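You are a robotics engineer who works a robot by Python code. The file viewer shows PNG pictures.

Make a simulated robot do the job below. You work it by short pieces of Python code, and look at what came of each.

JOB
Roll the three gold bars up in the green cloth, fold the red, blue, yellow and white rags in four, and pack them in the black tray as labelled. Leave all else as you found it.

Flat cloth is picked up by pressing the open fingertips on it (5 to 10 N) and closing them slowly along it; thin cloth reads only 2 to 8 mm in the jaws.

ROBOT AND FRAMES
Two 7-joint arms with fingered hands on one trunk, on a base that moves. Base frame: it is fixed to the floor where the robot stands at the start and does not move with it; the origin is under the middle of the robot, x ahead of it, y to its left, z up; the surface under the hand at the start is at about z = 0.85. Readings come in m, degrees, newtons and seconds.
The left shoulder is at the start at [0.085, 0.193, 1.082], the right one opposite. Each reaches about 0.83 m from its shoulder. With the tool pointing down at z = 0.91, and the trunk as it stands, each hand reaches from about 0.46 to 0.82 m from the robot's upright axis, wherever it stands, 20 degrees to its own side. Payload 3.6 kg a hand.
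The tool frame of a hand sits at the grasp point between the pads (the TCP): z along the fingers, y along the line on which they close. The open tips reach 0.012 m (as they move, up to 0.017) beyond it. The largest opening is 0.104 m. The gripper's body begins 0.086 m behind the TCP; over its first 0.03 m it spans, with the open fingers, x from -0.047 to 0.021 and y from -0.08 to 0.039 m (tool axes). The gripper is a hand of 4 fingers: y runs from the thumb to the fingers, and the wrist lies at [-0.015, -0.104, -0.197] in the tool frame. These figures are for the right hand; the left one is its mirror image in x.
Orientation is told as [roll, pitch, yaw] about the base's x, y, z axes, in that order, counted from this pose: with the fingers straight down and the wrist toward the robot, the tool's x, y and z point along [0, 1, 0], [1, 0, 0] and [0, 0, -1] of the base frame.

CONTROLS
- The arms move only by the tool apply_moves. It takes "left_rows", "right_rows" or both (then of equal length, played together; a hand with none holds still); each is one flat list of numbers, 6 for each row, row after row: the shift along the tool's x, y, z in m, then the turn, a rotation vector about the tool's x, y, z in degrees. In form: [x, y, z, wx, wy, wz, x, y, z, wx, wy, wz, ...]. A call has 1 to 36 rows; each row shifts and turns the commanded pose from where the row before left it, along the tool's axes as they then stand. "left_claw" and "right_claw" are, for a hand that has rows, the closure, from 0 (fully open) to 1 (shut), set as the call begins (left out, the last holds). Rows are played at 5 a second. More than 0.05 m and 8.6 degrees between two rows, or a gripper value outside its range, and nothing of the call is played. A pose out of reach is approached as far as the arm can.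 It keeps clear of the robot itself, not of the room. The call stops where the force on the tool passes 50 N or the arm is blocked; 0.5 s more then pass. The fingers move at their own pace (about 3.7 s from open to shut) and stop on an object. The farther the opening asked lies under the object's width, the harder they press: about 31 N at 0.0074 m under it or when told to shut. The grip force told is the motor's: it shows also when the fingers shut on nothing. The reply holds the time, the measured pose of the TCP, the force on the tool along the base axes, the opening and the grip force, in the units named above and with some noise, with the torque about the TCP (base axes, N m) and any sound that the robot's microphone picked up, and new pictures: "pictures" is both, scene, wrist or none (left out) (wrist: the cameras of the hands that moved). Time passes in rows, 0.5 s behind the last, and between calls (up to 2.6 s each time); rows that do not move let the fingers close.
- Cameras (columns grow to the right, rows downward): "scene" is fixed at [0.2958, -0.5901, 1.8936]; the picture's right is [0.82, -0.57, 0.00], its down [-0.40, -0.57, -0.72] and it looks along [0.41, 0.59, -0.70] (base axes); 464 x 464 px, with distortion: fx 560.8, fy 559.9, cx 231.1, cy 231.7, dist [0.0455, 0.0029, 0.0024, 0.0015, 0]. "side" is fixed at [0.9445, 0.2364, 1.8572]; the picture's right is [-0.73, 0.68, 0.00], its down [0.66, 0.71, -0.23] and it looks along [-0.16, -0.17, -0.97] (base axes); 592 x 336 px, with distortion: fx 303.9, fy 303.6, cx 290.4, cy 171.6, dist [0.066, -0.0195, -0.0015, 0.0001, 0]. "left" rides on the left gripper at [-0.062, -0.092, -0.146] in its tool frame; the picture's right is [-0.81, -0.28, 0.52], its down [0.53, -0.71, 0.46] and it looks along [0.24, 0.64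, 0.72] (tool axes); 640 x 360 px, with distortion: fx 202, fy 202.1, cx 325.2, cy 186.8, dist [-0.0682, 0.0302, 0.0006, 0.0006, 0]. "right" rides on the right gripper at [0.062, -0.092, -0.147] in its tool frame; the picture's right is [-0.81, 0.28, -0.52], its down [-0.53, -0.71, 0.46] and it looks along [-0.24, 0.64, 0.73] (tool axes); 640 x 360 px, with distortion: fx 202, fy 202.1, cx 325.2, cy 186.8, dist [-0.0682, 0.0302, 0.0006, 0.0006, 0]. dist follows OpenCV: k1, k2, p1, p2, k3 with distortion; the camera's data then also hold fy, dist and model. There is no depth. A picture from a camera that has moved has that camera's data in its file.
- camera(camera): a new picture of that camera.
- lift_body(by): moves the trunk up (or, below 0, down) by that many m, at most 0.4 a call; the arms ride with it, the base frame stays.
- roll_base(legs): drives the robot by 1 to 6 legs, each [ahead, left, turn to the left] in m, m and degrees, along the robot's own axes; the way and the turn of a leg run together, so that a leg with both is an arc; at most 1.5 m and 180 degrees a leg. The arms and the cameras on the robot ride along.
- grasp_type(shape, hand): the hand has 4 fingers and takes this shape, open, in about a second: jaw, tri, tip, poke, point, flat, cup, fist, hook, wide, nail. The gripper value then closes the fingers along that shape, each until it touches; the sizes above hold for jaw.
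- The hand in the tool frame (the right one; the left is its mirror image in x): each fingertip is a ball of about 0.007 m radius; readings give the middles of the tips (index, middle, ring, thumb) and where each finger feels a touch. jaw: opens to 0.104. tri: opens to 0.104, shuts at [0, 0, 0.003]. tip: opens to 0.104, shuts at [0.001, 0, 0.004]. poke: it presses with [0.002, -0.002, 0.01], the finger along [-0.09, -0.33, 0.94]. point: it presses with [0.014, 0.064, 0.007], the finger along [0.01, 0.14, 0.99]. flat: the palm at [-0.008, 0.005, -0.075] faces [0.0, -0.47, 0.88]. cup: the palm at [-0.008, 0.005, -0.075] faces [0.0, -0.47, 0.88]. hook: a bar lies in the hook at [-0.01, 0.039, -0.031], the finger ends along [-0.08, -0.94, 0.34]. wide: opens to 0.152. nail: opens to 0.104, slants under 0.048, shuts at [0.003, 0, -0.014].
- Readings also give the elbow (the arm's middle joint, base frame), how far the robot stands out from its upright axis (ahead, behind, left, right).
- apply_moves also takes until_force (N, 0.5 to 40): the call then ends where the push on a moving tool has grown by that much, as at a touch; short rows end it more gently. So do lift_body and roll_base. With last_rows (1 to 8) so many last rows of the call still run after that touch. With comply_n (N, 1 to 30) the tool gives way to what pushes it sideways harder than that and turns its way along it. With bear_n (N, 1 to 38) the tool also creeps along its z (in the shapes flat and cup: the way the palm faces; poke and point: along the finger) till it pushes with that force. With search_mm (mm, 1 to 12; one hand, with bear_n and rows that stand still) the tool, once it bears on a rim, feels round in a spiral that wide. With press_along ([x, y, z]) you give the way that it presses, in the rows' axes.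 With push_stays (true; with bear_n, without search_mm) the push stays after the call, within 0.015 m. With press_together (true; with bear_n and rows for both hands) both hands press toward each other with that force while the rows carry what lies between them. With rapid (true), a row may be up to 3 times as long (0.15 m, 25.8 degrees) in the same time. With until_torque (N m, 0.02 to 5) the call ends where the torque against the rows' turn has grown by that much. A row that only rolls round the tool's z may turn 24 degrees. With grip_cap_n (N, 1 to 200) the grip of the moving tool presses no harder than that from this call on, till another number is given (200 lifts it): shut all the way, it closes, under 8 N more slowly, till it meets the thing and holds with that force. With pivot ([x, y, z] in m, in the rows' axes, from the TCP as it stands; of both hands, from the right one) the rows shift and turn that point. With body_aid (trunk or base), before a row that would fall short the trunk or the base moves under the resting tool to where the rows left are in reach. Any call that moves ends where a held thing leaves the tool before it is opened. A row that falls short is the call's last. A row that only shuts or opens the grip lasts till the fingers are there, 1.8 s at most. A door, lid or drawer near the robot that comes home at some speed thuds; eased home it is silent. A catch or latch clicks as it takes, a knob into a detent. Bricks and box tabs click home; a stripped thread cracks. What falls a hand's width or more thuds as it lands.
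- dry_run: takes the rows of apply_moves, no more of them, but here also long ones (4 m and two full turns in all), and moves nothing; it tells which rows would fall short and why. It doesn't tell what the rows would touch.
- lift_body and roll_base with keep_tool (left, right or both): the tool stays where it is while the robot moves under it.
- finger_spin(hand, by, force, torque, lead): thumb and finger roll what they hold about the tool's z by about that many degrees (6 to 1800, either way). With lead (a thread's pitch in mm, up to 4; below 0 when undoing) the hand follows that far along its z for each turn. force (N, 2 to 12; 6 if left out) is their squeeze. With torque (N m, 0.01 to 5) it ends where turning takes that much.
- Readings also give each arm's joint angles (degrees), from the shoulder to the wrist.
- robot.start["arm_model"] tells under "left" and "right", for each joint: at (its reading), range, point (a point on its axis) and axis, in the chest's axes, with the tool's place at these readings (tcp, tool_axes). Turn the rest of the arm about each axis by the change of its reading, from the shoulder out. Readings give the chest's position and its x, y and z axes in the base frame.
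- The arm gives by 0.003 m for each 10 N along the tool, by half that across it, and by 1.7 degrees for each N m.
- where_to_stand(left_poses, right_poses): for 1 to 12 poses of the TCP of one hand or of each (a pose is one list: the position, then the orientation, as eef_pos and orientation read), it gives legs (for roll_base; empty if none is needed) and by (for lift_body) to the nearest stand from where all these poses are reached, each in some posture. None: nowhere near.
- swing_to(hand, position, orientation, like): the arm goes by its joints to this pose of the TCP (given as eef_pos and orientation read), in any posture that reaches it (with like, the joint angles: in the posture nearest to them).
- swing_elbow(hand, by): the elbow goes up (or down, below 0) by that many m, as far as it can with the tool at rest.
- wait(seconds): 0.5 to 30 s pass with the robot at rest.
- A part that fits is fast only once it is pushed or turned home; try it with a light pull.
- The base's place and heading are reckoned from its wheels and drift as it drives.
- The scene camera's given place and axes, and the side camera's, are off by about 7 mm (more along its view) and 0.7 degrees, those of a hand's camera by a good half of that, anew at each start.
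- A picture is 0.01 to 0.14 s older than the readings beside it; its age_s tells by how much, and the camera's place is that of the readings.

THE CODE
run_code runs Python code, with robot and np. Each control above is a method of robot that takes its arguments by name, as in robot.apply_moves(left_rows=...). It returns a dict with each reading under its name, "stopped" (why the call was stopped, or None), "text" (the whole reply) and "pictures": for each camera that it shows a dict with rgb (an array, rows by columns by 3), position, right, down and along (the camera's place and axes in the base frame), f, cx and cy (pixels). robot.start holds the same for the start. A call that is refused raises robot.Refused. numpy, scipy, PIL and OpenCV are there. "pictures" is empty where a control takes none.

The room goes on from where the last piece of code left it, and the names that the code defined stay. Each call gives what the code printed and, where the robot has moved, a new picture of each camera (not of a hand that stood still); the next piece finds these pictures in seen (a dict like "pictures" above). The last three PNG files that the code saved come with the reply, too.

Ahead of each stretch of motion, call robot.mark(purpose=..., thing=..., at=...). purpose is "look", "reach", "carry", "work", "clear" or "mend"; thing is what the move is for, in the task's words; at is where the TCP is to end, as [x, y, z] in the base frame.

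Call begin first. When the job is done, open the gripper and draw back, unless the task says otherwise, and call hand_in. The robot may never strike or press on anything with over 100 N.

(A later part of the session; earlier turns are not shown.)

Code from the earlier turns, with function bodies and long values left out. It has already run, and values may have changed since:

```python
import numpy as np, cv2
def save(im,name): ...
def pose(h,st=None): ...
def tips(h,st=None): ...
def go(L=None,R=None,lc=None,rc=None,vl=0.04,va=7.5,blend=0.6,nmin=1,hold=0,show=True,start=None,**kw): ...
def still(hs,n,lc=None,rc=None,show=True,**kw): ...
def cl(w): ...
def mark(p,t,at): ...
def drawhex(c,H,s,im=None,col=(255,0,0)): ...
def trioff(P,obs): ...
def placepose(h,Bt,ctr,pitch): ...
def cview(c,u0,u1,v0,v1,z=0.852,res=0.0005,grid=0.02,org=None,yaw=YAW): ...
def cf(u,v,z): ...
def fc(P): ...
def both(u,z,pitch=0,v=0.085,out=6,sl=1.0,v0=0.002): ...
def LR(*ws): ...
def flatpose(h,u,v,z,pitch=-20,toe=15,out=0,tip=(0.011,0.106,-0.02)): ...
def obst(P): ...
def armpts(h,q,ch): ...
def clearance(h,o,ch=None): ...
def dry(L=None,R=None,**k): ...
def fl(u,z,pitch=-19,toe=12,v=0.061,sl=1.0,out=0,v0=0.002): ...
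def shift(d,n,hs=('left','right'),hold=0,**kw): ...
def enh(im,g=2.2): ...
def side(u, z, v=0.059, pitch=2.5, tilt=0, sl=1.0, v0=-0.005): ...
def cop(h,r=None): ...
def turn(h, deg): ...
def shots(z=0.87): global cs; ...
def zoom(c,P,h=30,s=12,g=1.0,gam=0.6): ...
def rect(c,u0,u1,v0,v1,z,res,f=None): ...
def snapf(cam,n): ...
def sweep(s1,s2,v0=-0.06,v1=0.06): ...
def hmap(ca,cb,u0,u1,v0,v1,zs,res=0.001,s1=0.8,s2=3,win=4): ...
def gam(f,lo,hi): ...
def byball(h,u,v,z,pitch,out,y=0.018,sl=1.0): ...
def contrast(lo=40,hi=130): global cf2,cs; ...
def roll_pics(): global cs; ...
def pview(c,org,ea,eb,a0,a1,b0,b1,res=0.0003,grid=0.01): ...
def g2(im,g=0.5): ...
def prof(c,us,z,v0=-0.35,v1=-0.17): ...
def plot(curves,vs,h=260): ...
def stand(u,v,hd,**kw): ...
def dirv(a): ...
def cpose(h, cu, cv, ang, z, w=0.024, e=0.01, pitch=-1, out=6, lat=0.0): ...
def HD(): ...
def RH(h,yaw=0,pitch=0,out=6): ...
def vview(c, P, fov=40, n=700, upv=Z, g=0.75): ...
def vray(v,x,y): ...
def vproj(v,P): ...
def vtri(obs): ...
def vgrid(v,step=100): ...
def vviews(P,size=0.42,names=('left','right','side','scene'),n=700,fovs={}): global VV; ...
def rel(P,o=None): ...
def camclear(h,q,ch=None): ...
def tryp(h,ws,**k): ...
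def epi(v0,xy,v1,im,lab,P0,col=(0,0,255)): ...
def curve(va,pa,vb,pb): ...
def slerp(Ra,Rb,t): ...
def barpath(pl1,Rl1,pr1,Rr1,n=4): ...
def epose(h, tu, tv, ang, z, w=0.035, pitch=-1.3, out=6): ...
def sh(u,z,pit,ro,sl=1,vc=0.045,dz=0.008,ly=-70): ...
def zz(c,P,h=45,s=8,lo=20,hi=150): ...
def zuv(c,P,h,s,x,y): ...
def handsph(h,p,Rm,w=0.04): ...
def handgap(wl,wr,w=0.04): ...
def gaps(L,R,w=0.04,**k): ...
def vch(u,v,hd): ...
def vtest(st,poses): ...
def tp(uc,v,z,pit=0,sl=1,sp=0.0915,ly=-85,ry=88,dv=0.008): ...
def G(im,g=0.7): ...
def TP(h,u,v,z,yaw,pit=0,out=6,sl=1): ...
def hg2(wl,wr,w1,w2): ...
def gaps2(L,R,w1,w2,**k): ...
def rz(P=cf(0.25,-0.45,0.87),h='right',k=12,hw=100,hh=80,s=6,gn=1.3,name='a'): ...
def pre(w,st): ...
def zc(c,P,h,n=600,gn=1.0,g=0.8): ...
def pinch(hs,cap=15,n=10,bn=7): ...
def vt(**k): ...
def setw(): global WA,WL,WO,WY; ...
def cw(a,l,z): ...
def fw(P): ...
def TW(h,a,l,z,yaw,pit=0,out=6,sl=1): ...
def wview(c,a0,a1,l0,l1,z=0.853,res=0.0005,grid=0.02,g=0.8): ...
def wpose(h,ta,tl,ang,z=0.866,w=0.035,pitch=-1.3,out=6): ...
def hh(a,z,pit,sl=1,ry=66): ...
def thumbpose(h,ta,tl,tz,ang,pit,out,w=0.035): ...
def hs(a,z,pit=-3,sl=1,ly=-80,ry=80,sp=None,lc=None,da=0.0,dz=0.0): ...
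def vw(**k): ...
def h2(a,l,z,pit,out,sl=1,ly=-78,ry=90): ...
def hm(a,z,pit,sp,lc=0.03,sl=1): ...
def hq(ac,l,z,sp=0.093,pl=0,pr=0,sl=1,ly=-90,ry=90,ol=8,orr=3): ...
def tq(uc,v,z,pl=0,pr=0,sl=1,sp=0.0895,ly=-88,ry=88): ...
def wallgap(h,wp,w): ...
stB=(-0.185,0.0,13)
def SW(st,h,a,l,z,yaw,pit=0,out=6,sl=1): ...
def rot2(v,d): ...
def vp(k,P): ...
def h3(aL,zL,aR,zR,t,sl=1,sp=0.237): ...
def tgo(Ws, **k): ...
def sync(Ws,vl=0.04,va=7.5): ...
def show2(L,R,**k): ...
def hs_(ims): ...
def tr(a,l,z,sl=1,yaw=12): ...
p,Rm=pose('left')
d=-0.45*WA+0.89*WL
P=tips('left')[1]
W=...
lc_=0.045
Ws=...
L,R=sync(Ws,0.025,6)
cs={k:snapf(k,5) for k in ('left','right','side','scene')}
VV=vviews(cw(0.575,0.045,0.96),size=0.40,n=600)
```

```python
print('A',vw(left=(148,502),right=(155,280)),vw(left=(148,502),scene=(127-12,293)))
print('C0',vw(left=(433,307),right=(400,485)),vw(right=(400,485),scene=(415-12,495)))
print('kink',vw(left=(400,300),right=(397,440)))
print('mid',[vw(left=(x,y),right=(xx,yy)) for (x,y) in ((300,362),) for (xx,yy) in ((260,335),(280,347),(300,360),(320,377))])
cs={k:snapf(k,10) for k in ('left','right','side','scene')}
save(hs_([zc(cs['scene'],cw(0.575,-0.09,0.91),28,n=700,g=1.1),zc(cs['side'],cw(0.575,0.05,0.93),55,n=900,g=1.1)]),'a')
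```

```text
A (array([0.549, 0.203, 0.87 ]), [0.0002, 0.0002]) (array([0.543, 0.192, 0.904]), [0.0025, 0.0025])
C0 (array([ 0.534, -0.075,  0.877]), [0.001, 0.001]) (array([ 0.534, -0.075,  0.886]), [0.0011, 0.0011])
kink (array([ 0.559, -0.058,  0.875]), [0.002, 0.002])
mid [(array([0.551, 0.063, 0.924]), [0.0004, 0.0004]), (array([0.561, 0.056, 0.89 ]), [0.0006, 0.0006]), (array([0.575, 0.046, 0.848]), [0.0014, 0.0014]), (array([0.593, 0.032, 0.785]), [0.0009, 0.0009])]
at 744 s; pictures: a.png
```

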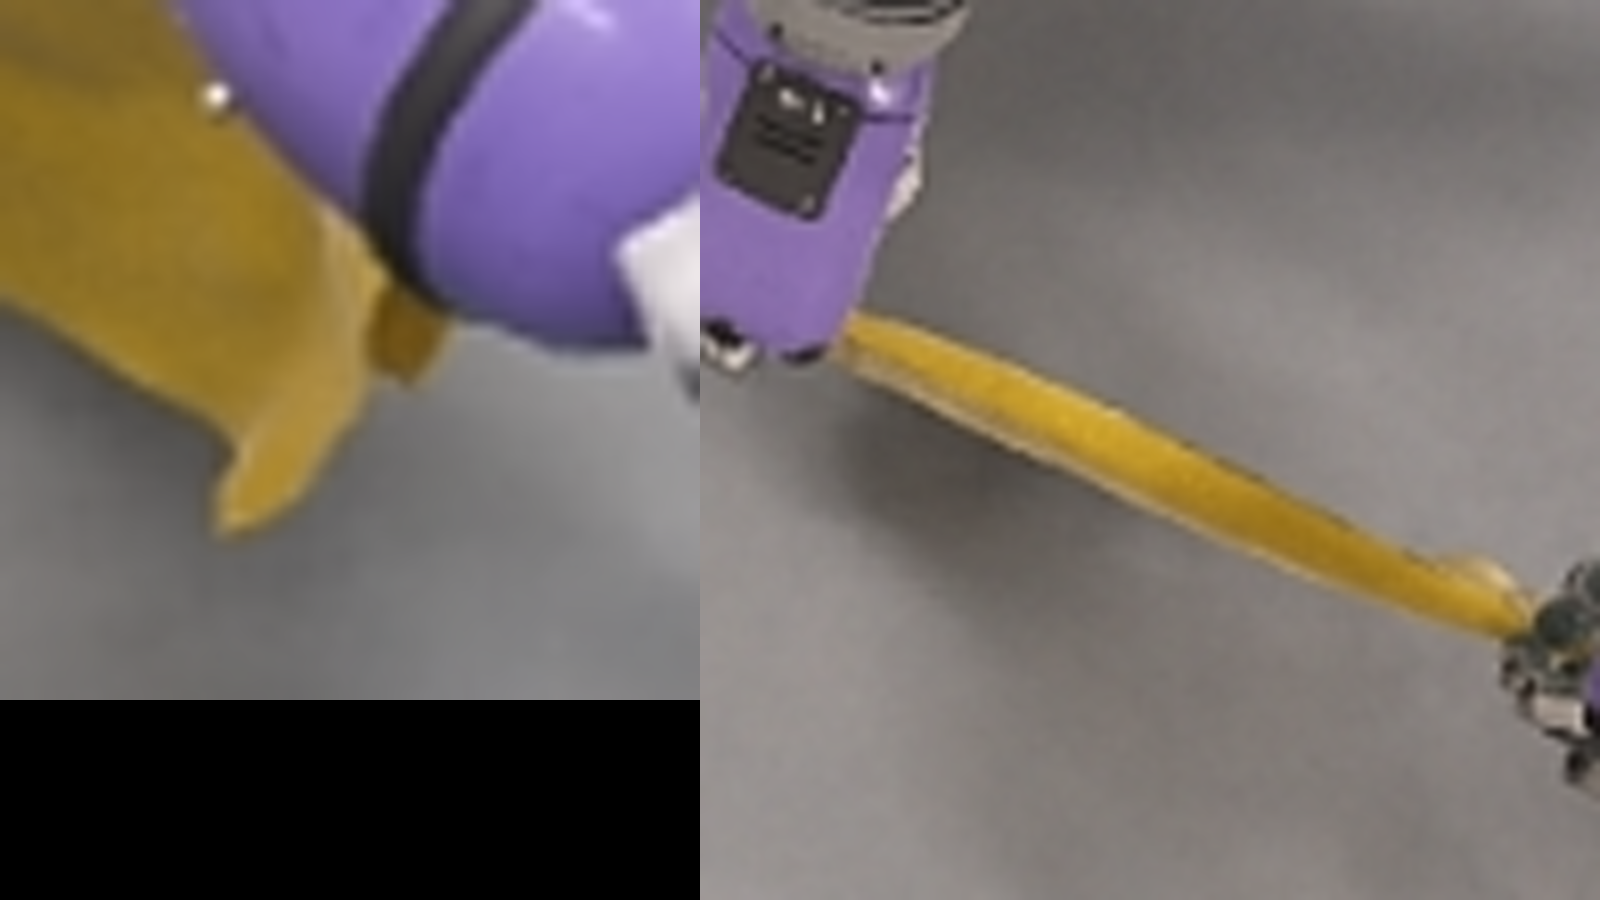

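```python
sp=0.257
Wa=[hm(0.52,1.04,6,sp,lc_),hm(0.462,1.03,14,sp,lc_,0.8)]
Wb=[hm(0.445,1.006,14,sp,lc_),hm(0.462,0.987,13,sp,lc_),hm(0.51,0.942,12,sp,lc_),hm(0.56,0.898,12,sp,lc_),hm(0.576,0.876,12,sp,lc_,0.7)]
L,R=sync(Wa+Wb,0.025,6); dry(L,R,vl=0.025,va=6)
for a in (0.565,0.575,0.585):
    for ly in (-90,-82):
        print(a,ly,vtest(stB,{'left':[TW('left',a,0.045,0.8675,ly,-0.6,7),TW('left',a-0.03,0.045,1.09,ly,-0.6,7)]}))
```

```text
18 rows: every row is in reach
   left low elbow [0.387 0.514 1.013] end q [ 80.  38. -47.  96.  47. -87.  42.] err 0.0002 clear (np.float64(0.106), 'elbow', 'table', 16)
   right low elbow [ 0.71  -0.125  1.104] end q [107.  35. -86.  94.  59. -73.  64.] err 0.0001 clear (np.float64(0.128), 'bulb', 'tray', 17)
   arm to arm (np.float64(0.102), 'cam', 'cam', 1)
0.565 -90 {'left': ('err 0.000/0', 'cam', np.float64(0.004), (np.float64(0.118), 'elbow', 'table', 0), array([ 108.,   22.,  -45.,   75.,   97., -101.,  -32.]))}
0.565 -82 {'left': ('err 0.000/0', 'cam', np.float64(0.016), (np.float64(0.111), 'elbow', 'table', 0), array([107.,  24., -44.,  81.,  95., -97., -24.]))}
0.575 -90 {'left': ('err 0.000/0', 'cam', np.float64(0.002), (np.float64(0.12), 'bulb', 'table', 0), array([ 109.,   20.,  -45.,   72.,   97., -101.,  -34.]))}
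0.575 -82 {'left': ('err 0.000/0', 'cam', np.float64(0.014), (np.float64(0.115), 'elbow', 'table', 0), array([107.,  23., -44.,  77.,  94., -98., -26.]))}
0.585 -90 {'left': ('err 0.000/0', 'cam', np.float64(0.0), (np.float64(0.123), 'bulb', 'table', 0), array([ 110.,   19.,  -45.,   68.,   96., -101.,  -37.]))}
0.585 -82 {'left': ('err 0.000/0', 'cam', np.float64(0.012), (np.float64(0.119), 'bulb', 'table', 0), array([108.,  22., -45.,  74.,  94., -98., -28.]))}
at 744 s; pictures: scene, side
```

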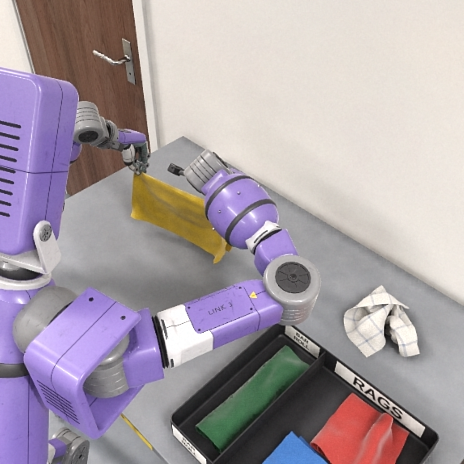

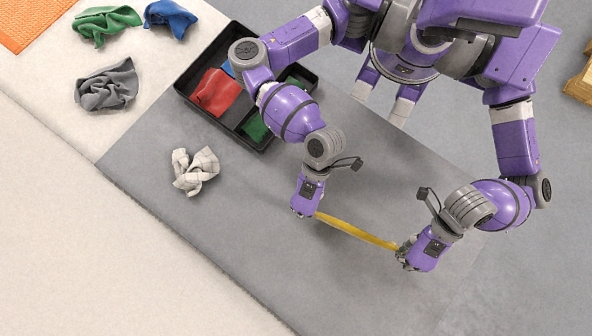

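```python
L,R=sync(Wa,0.025,6)
mark('work','yellow rag, first fold',Wb[-1][0][0])
go(L,R,vl=0.025,va=6)
for i in range(4): snapf('side',3)
cs={k:snapf(k,10) for k in ('left','right','side','scene')}
save(hs_([zc(cs['scene'],cw(0.46,-0.07,0.92),35,n=700,g=1.1),zc(cs['side'],cw(0.46,0.04,0.93),55,n=900,g=1.1)]),'a')
save(hs_([zc(cs['right'],cw(0.46,-0.07,0.92),70,n=800,g=1.1),zc(cs['left'],cw(0.46,-0.05,0.92),60,n=800,g=1.1)]),'b')
```

```text
t 745.6 stopped: None
  left [0.6204 0.3992 1.0302] [-4.2 13.5 22.9] F [0.5, 0.1, -0.6] w 0.0023 g 14.8 elb [0.354, 0.564, 1.115]
  right [0.7198 0.1623 1.0303] [ 4.1 14.2 22.5] F [-0.6, 0.0, 0.3] w 0.0 g 15.3 elb [0.707, -0.165, 1.176]
at 747 s; pictures: scene, right, left, side, a.png, b.png
```

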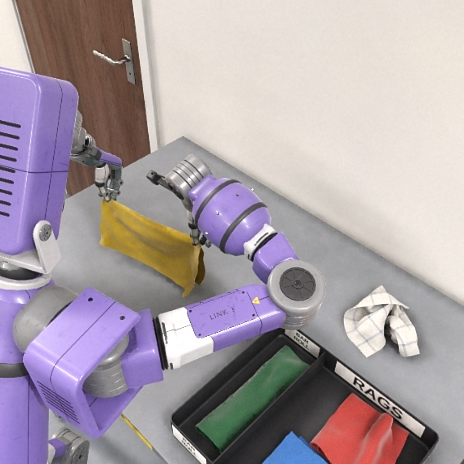

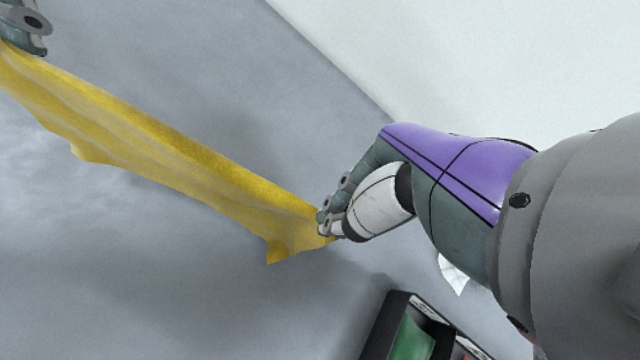

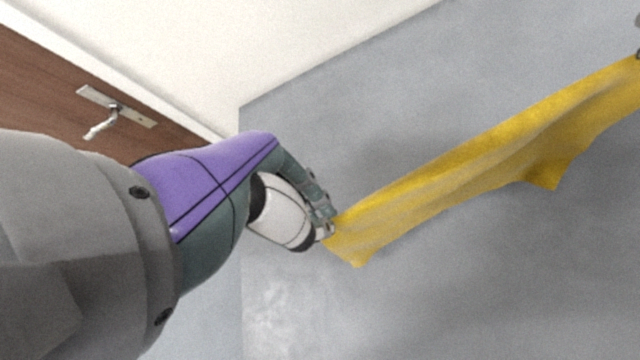

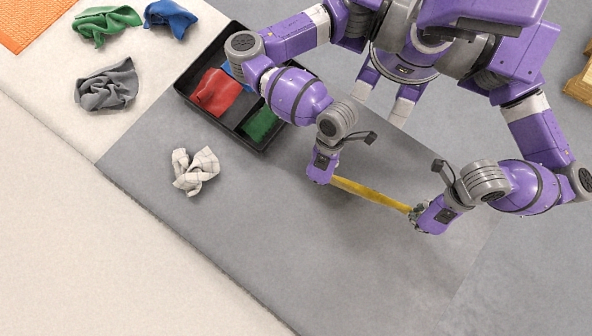

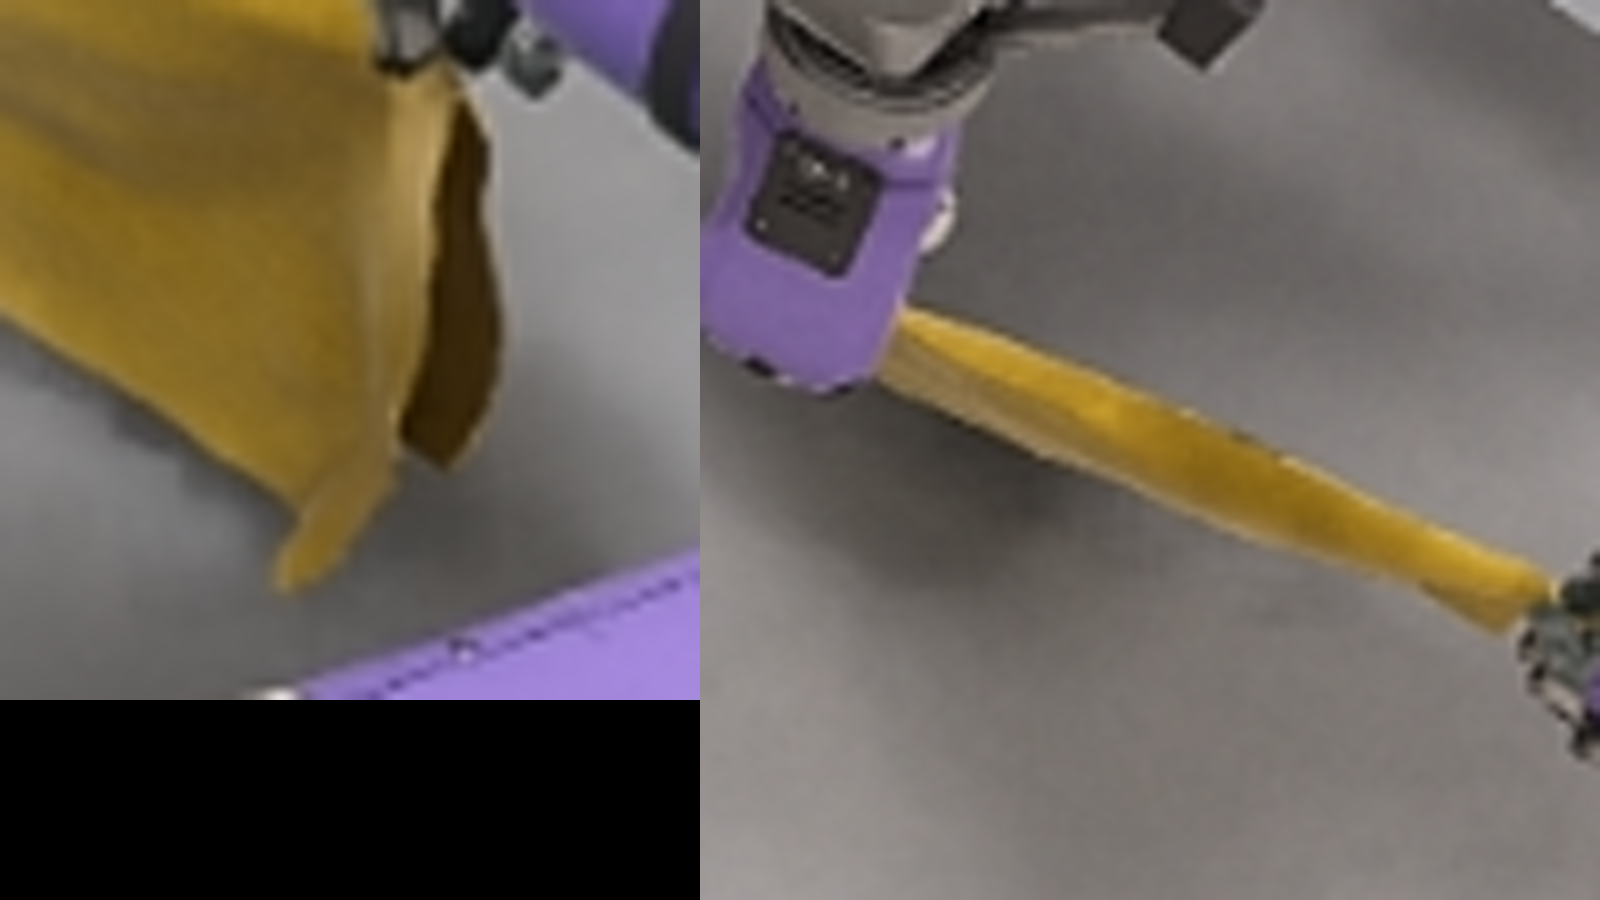

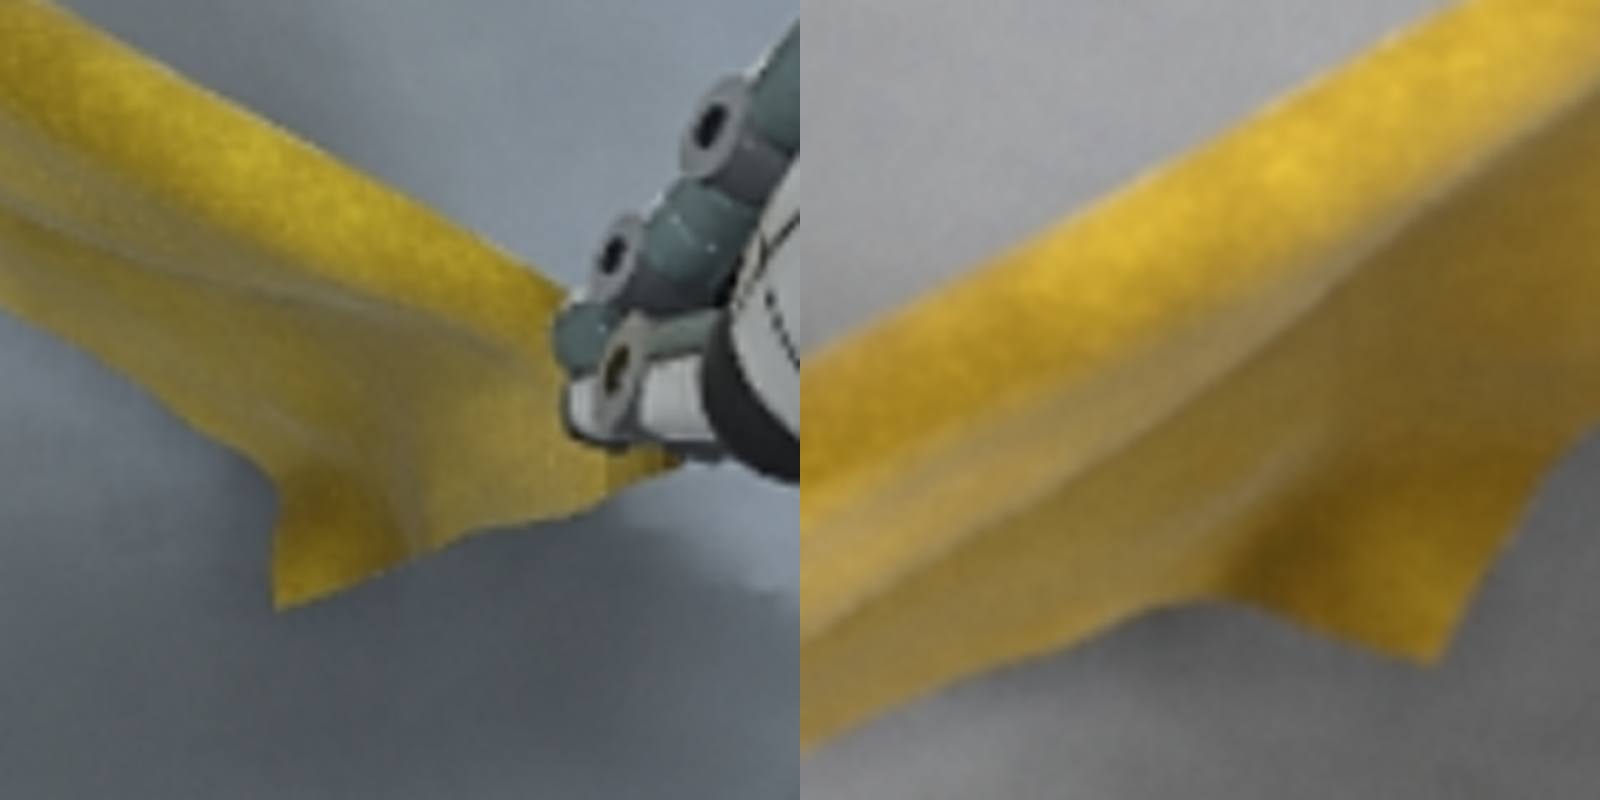

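```python
L,R=sync(Wb,0.025,6)
mark('work','yellow rag, first fold',Wb[-1][0][0])
go(L,R,vl=0.025,va=6)
cs={k:snapf(k,6) for k in ('left','right','side','scene')}
save(hs_([wview(cs[k],0.40,0.62,-0.13,0.22,res=0.0005,g=1.1) for k in ('side','scene')]),'a')
save(hs_([wview(cs[k],0.40,0.62,-0.13,0.22,res=0.0005,g=1.1) for k in ('left','right')]),'b')
```

```text
t 750.2 stopped: None
  left [0.7255 0.4419 0.8756] [-4.  12.4 22.5] F [0.1, 0.4, -0.1] w 0.0023 g 15.1 elb [0.386, 0.533, 1.052]
  right [0.825  0.2063 0.8758] [ 4.2 12.  23. ] F [-0.8, -0.2, 0.3] w 0.0 g 15.3 elb [0.709, -0.125, 1.101]
at 750 s; pictures: scene, right, left, side, a.png, b.png
```

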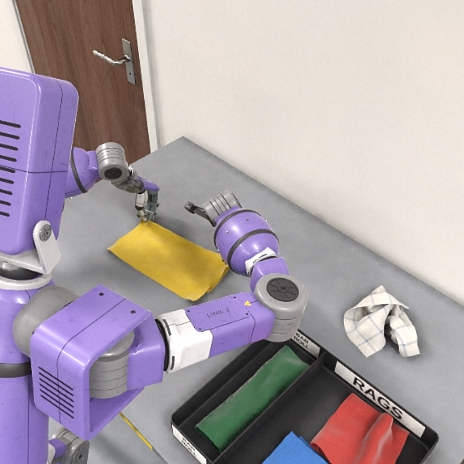

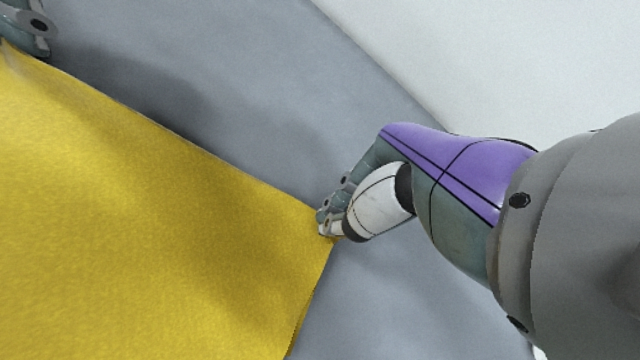

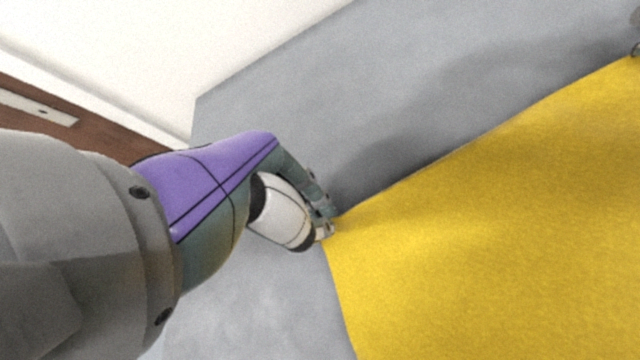

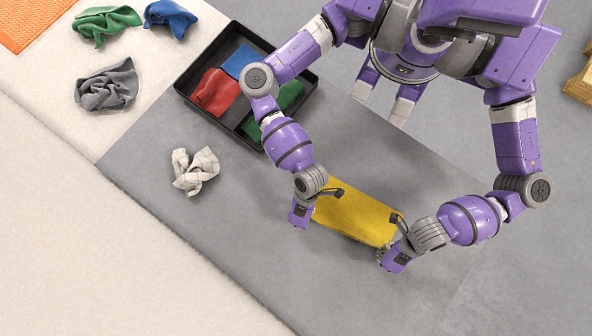

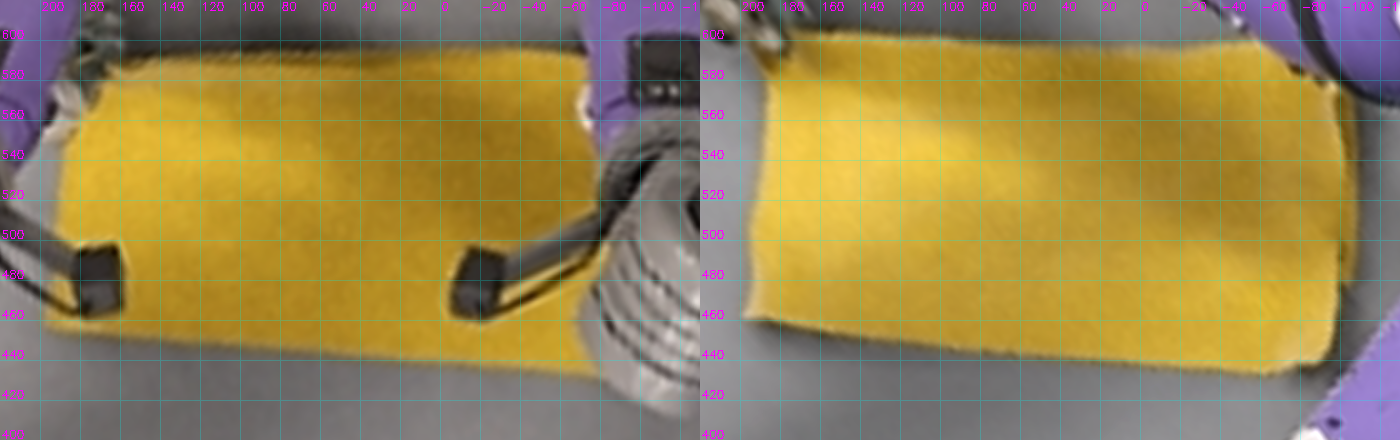

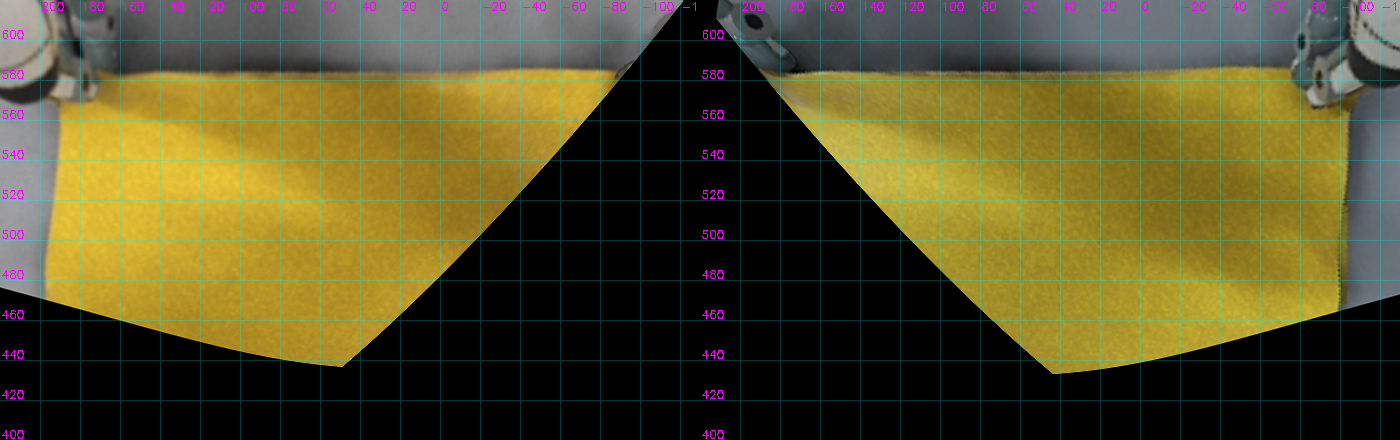

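```python
Wc=[hm(0.586,0.877,12,0.259,lc_,0.3),hm(0.596,0.882,10,0.285,lc_,0.6),hm(0.596,0.905,6,0.30,lc_)]
L,R=sync(Wc,0.015,6)
mark('clear','yellow rag',L[-1][0])
go(L,R,vl=0.015,va=6,lc=cl(0.042),rc=cl(0.042),blend=0.4)
cs={k:snapf(k,6) for k in ('left','right','side','scene')}
save(hs_([wview(cs[k],0.40,0.62,-0.13,0.22,res=0.0005,g=1.1) for k in ('side','scene')]),'a')
save(hs_([wview(cs[k],0.40,0.62,-0.13,0.22,res=0.0005,g=1.1) for k in ('left','right')]),'b')
```

```text
t 753.0 stopped: None
  left [0.7355 0.4714 0.9052] [-3.8  5.8 22.9] F [0.2, 0.1, -0.3] w 0.0419 g 0.0 elb [0.373, 0.543, 1.062]
  right [0.8519 0.1941 0.9054] [ 4.   5.9 22.8] F [-0.8, 0.0, 0.2] w 0.0412 g 0.1 elb [0.709, -0.144, 1.116]
at 753 s; pictures: scene, right, left, side, a.png, b.png
```

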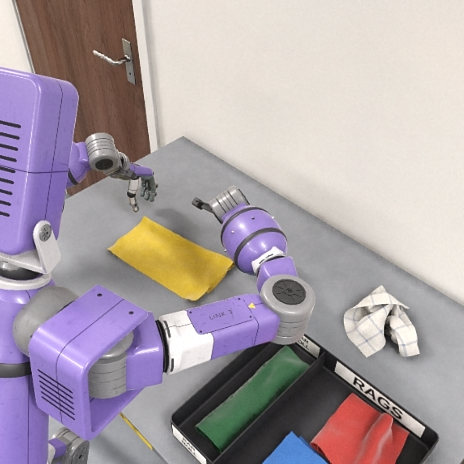

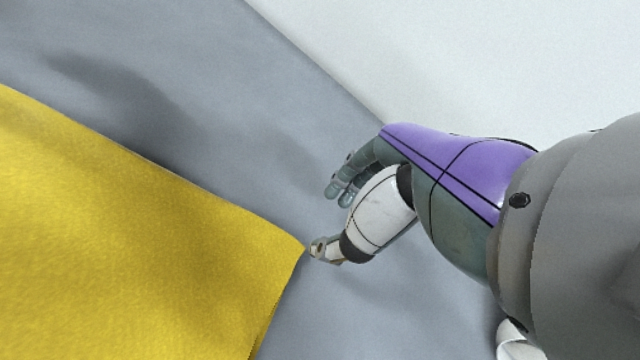

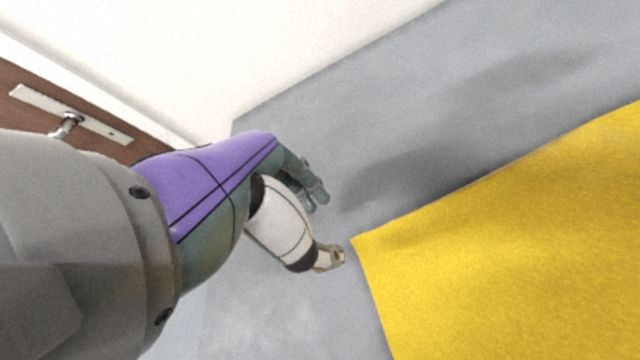

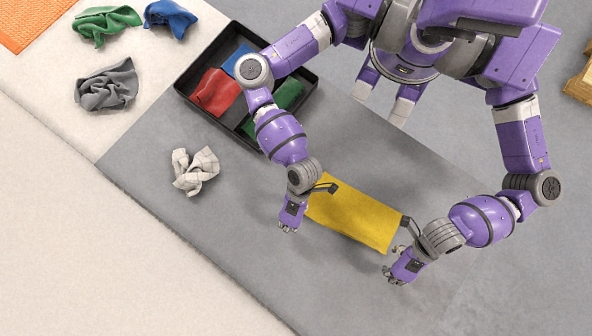

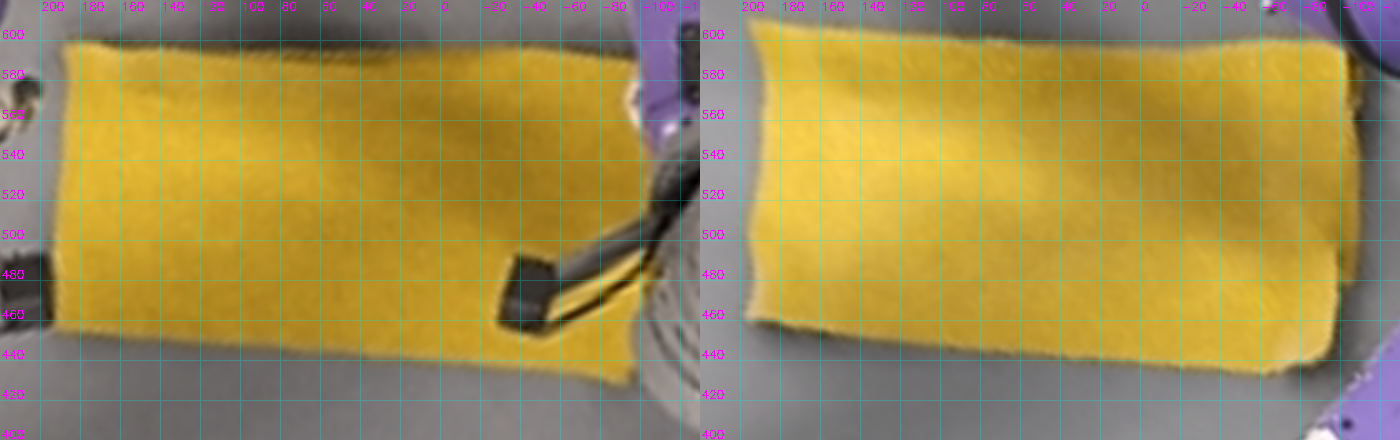

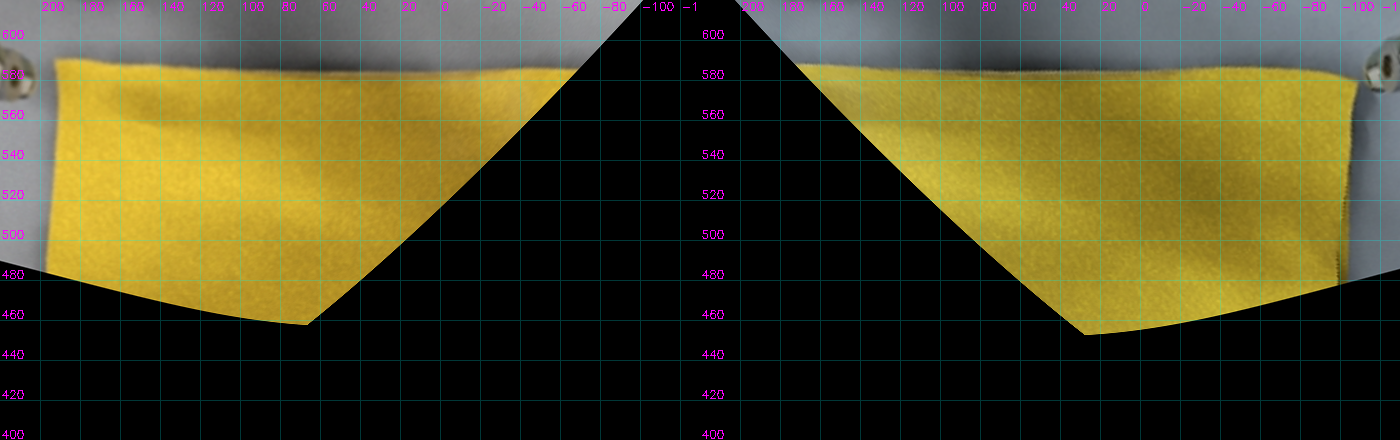

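```python
def h4(z,sl=1): return TW('left',0.566,0.044,z,-89,-0.6,7,sl),TW('right',0.465,0.048,z,88,-0.8,3,sl)
Ws=[(TW('left',0.59,0.15,0.925,-40,2,6),TW('right',0.53,-0.06,0.925,42,2,4)),(TW('left',0.57,0.07,0.915,-84,0,7),TW('right',0.468,0.02,0.915,83,0,3)),h4(0.893)]
Wd=[h4(0.8675,0.6)]
L,R=sync(Ws+Wd,0.03,7.5)
print(gaps2(L,R,0.042,0.042,vl=0.03)); dry(L,R,vl=0.03)
```

```text
[0.149, 0.152, 0.159, 0.168, 0.179, 0.157, 0.137, 0.115, 0.093, 0.068, 0.045, 0.034, 0.033, 0.038, 0.03, 0.029, 0.029, 0.029]
18 rows: every row is in reach
   left low elbow [0.472 0.465 1.045] end q [ 93.  23. -60.  65.  95. -79. -54.] err 0.0001 clear (np.float64(0.124), 'j7', 'table', 17)
   right low elbow [ 0.707 -0.095  1.078] end q [102.  29. -85.  97.  93. -54. -26.] err 0.0001 clear (np.float64(0.108), 'fore', 'tray', 17)
   arm to arm (np.float64(0.099), 'cam', 'j7', 15)
at 753 s; pictures: scene, side
```

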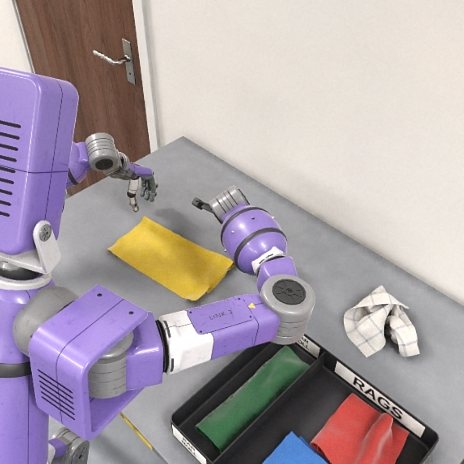

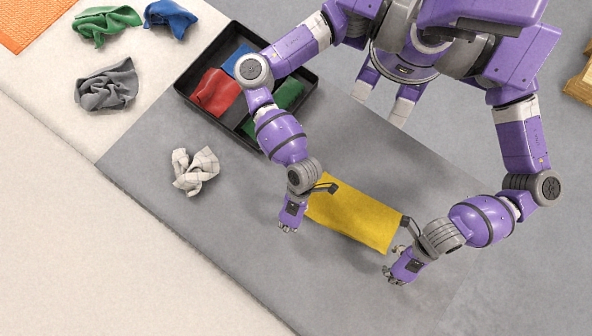

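```python
L,R=sync(Ws,0.03,7.5)
mark('reach','yellow rag, second fold',Wd[0][0][0])
go(L,R,vl=0.03)
cs={k:snapf(k,8) for k in ('left','right','side','scene')}
save(hs_([wview(cs[k],0.40,0.62,-0.13,0.22,res=0.0004,g=1.0) for k in ('right','left')]),'b')
save(hs_([zc(cs['right'],cw(0.44,0.02,0.855),90,n=900,g=0.9),zc(cs['scene'],cw(0.46,-0.07,0.86),30,n=900,g=1.1)]),'a')
```

```text
t 756.7 stopped: None
  left [0.7668 0.319  0.8932] [ -7.2  -0.7 -66. ] F [0.1, 0.2, -0.1] w 0.0419 g 0.1 elb [0.474, 0.467, 1.052]
  right [0.6726 0.284  0.8931] [  3.3  -0.7 110.9] F [-0.9, -0.1, 0.4] w 0.0412 g 0.0 elb [0.709, -0.095, 1.087]
at 757 s; pictures: scene, right, left, side, b.png, a.png
```

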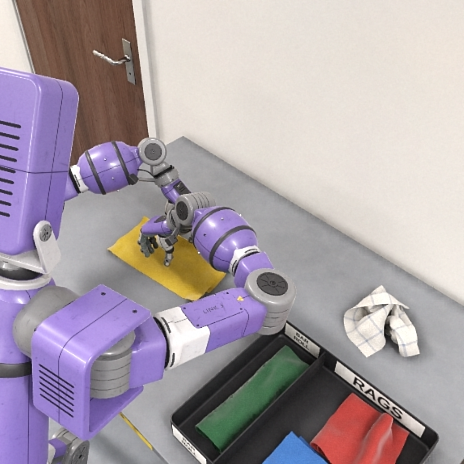

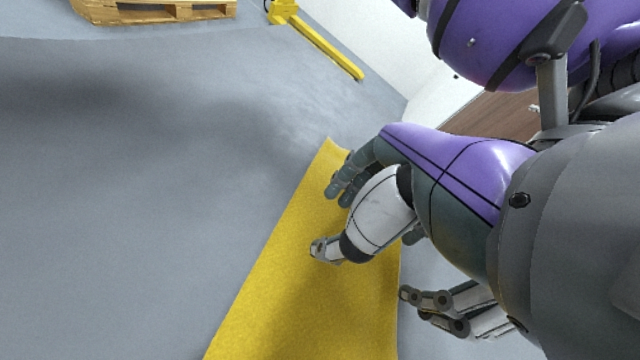

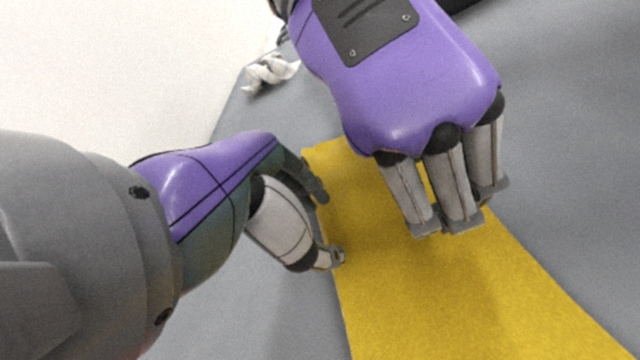

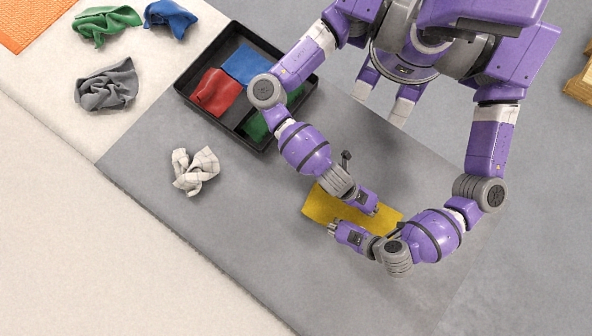

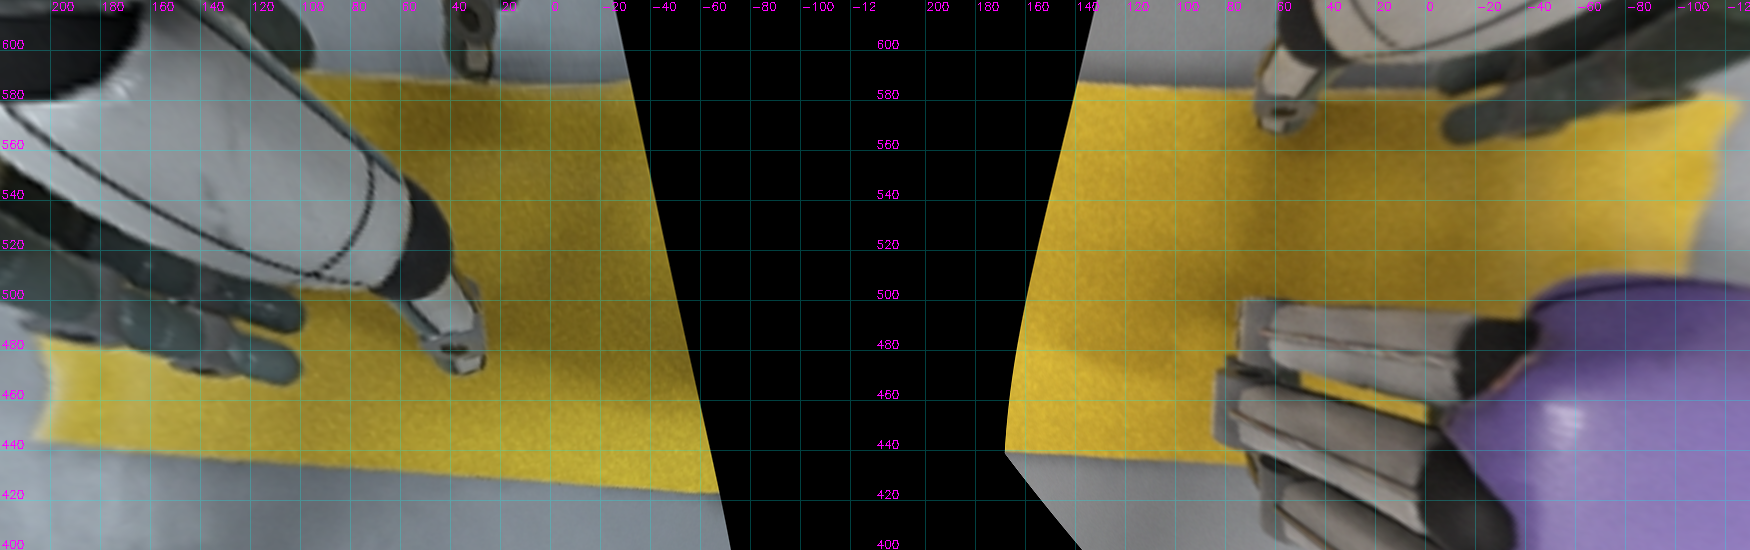

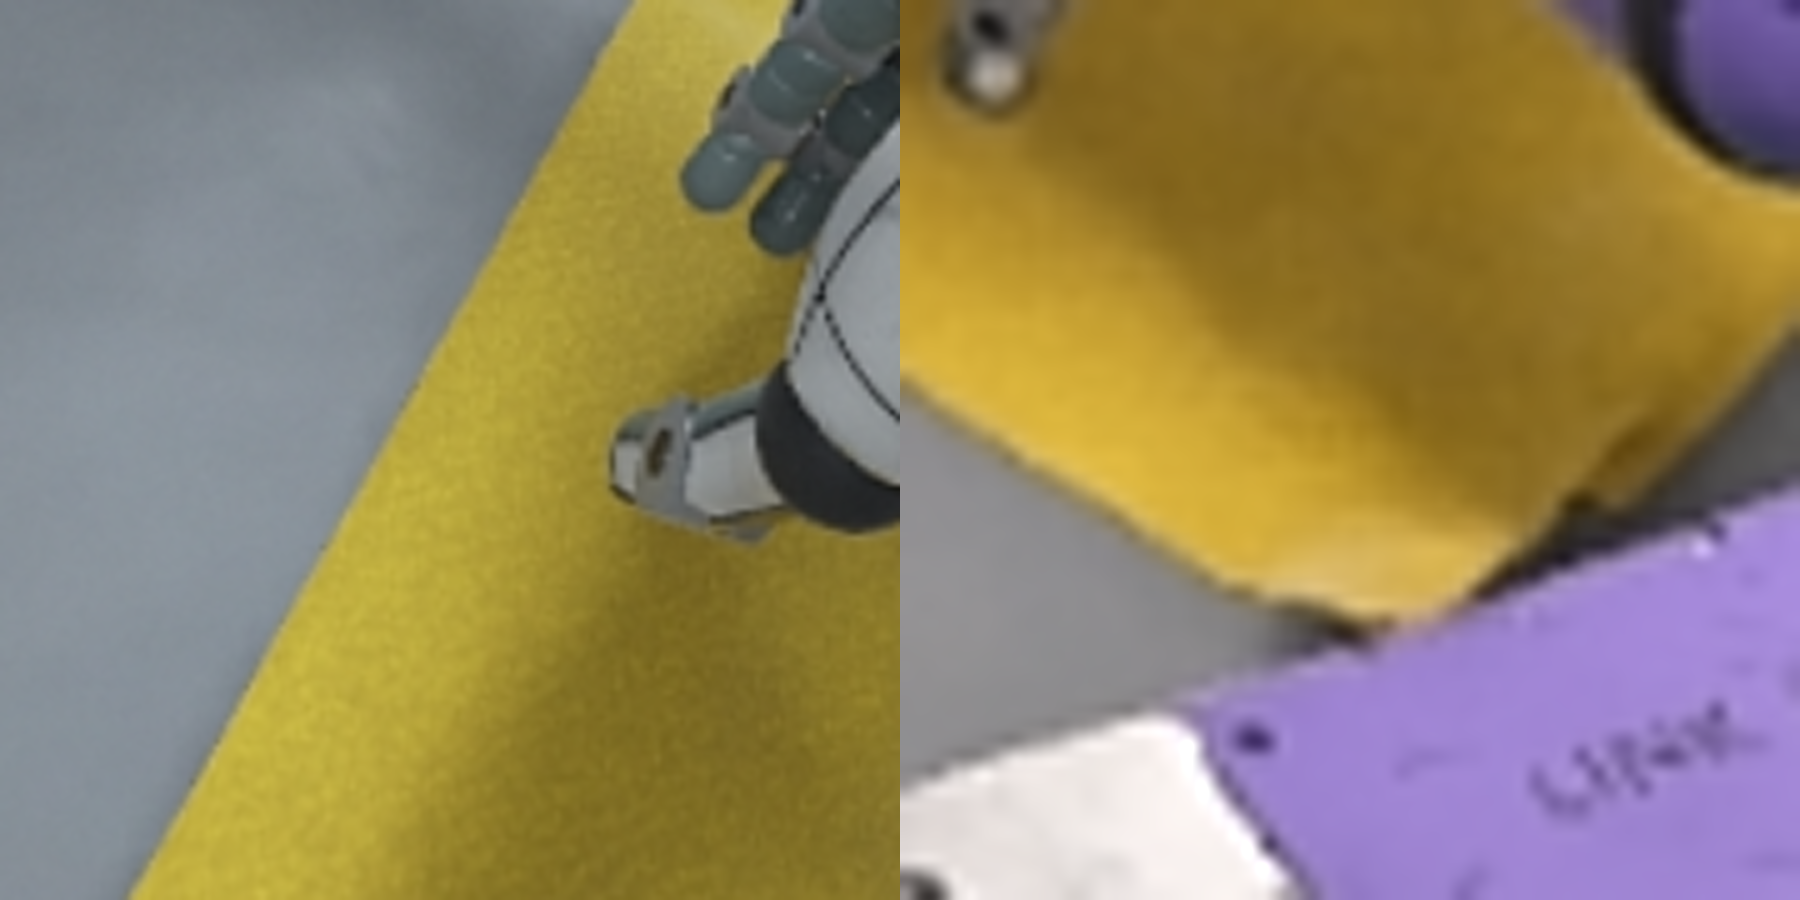

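```python
Wd=[(TW('left',0.567,0.044,0.8675,-89,-0.6,7,0.6),TW('right',0.474,0.048,0.8675,88,-0.8,3,0.6))]
L,R=sync(Wd,0.03,7.5); print(gaps2(L,R,0.042,0.042,vl=0.03))
mark('work','yellow rag, second fold',L[-1][0])
go(L,R,vl=0.03)
pinch(('left','right'),cap=18,n=11)
print(fw(pose('left')[0]),fw(pose('right')[0]))
cs={k:snapf(k,4) for k in ('left','right')}
save(hs_([zc(cs['right'],pose('right')[0],70,n=800,g=0.9),zc(cs['left'],pose('left')[0],70,n=800,g=0.9)]),'a')
```

```text
[0.028, 0.026, 0.023, 0.022, 0.021]
t 758.0 stopped: None
  left [0.767  0.3201 0.8675] [ -6.8  -0.4 -66.5] F [-0.1, 0.2, 0.0] w 0.0419 g 0.0 elb [0.473, 0.465, 1.046]
  right [0.6803 0.2883 0.8672] [  2.6  -0.6 110.8] F [-0.9, -0.2, 0.5] w 0.0412 g 0.1 elb [0.707, -0.09, 1.077]
t 763.8 stopped: None
  left [0.7666 0.3196 0.8641] [ -6.5  -0.6 -66.4] F [0.5, 0.4, 6.6] w 0.0 g 18.4 elb [0.472, 0.465, 1.043]
  right [0.6795 0.289  0.8642] [  2.5  -0.7 110.8] F [-0.8, 0.2, 7.1] w 0.0 g 18.3 elb [0.706, -0.089, 1.075]
     left_mean force : [-0.14, 0.54, 6.93]
     right_mean force : [-0.69, 0.01, 7.09]
[0.566  0.0439 0.8641] [0.4739 0.0494 0.8642]
at 764 s; pictures: scene, right, left, side, a.png
```

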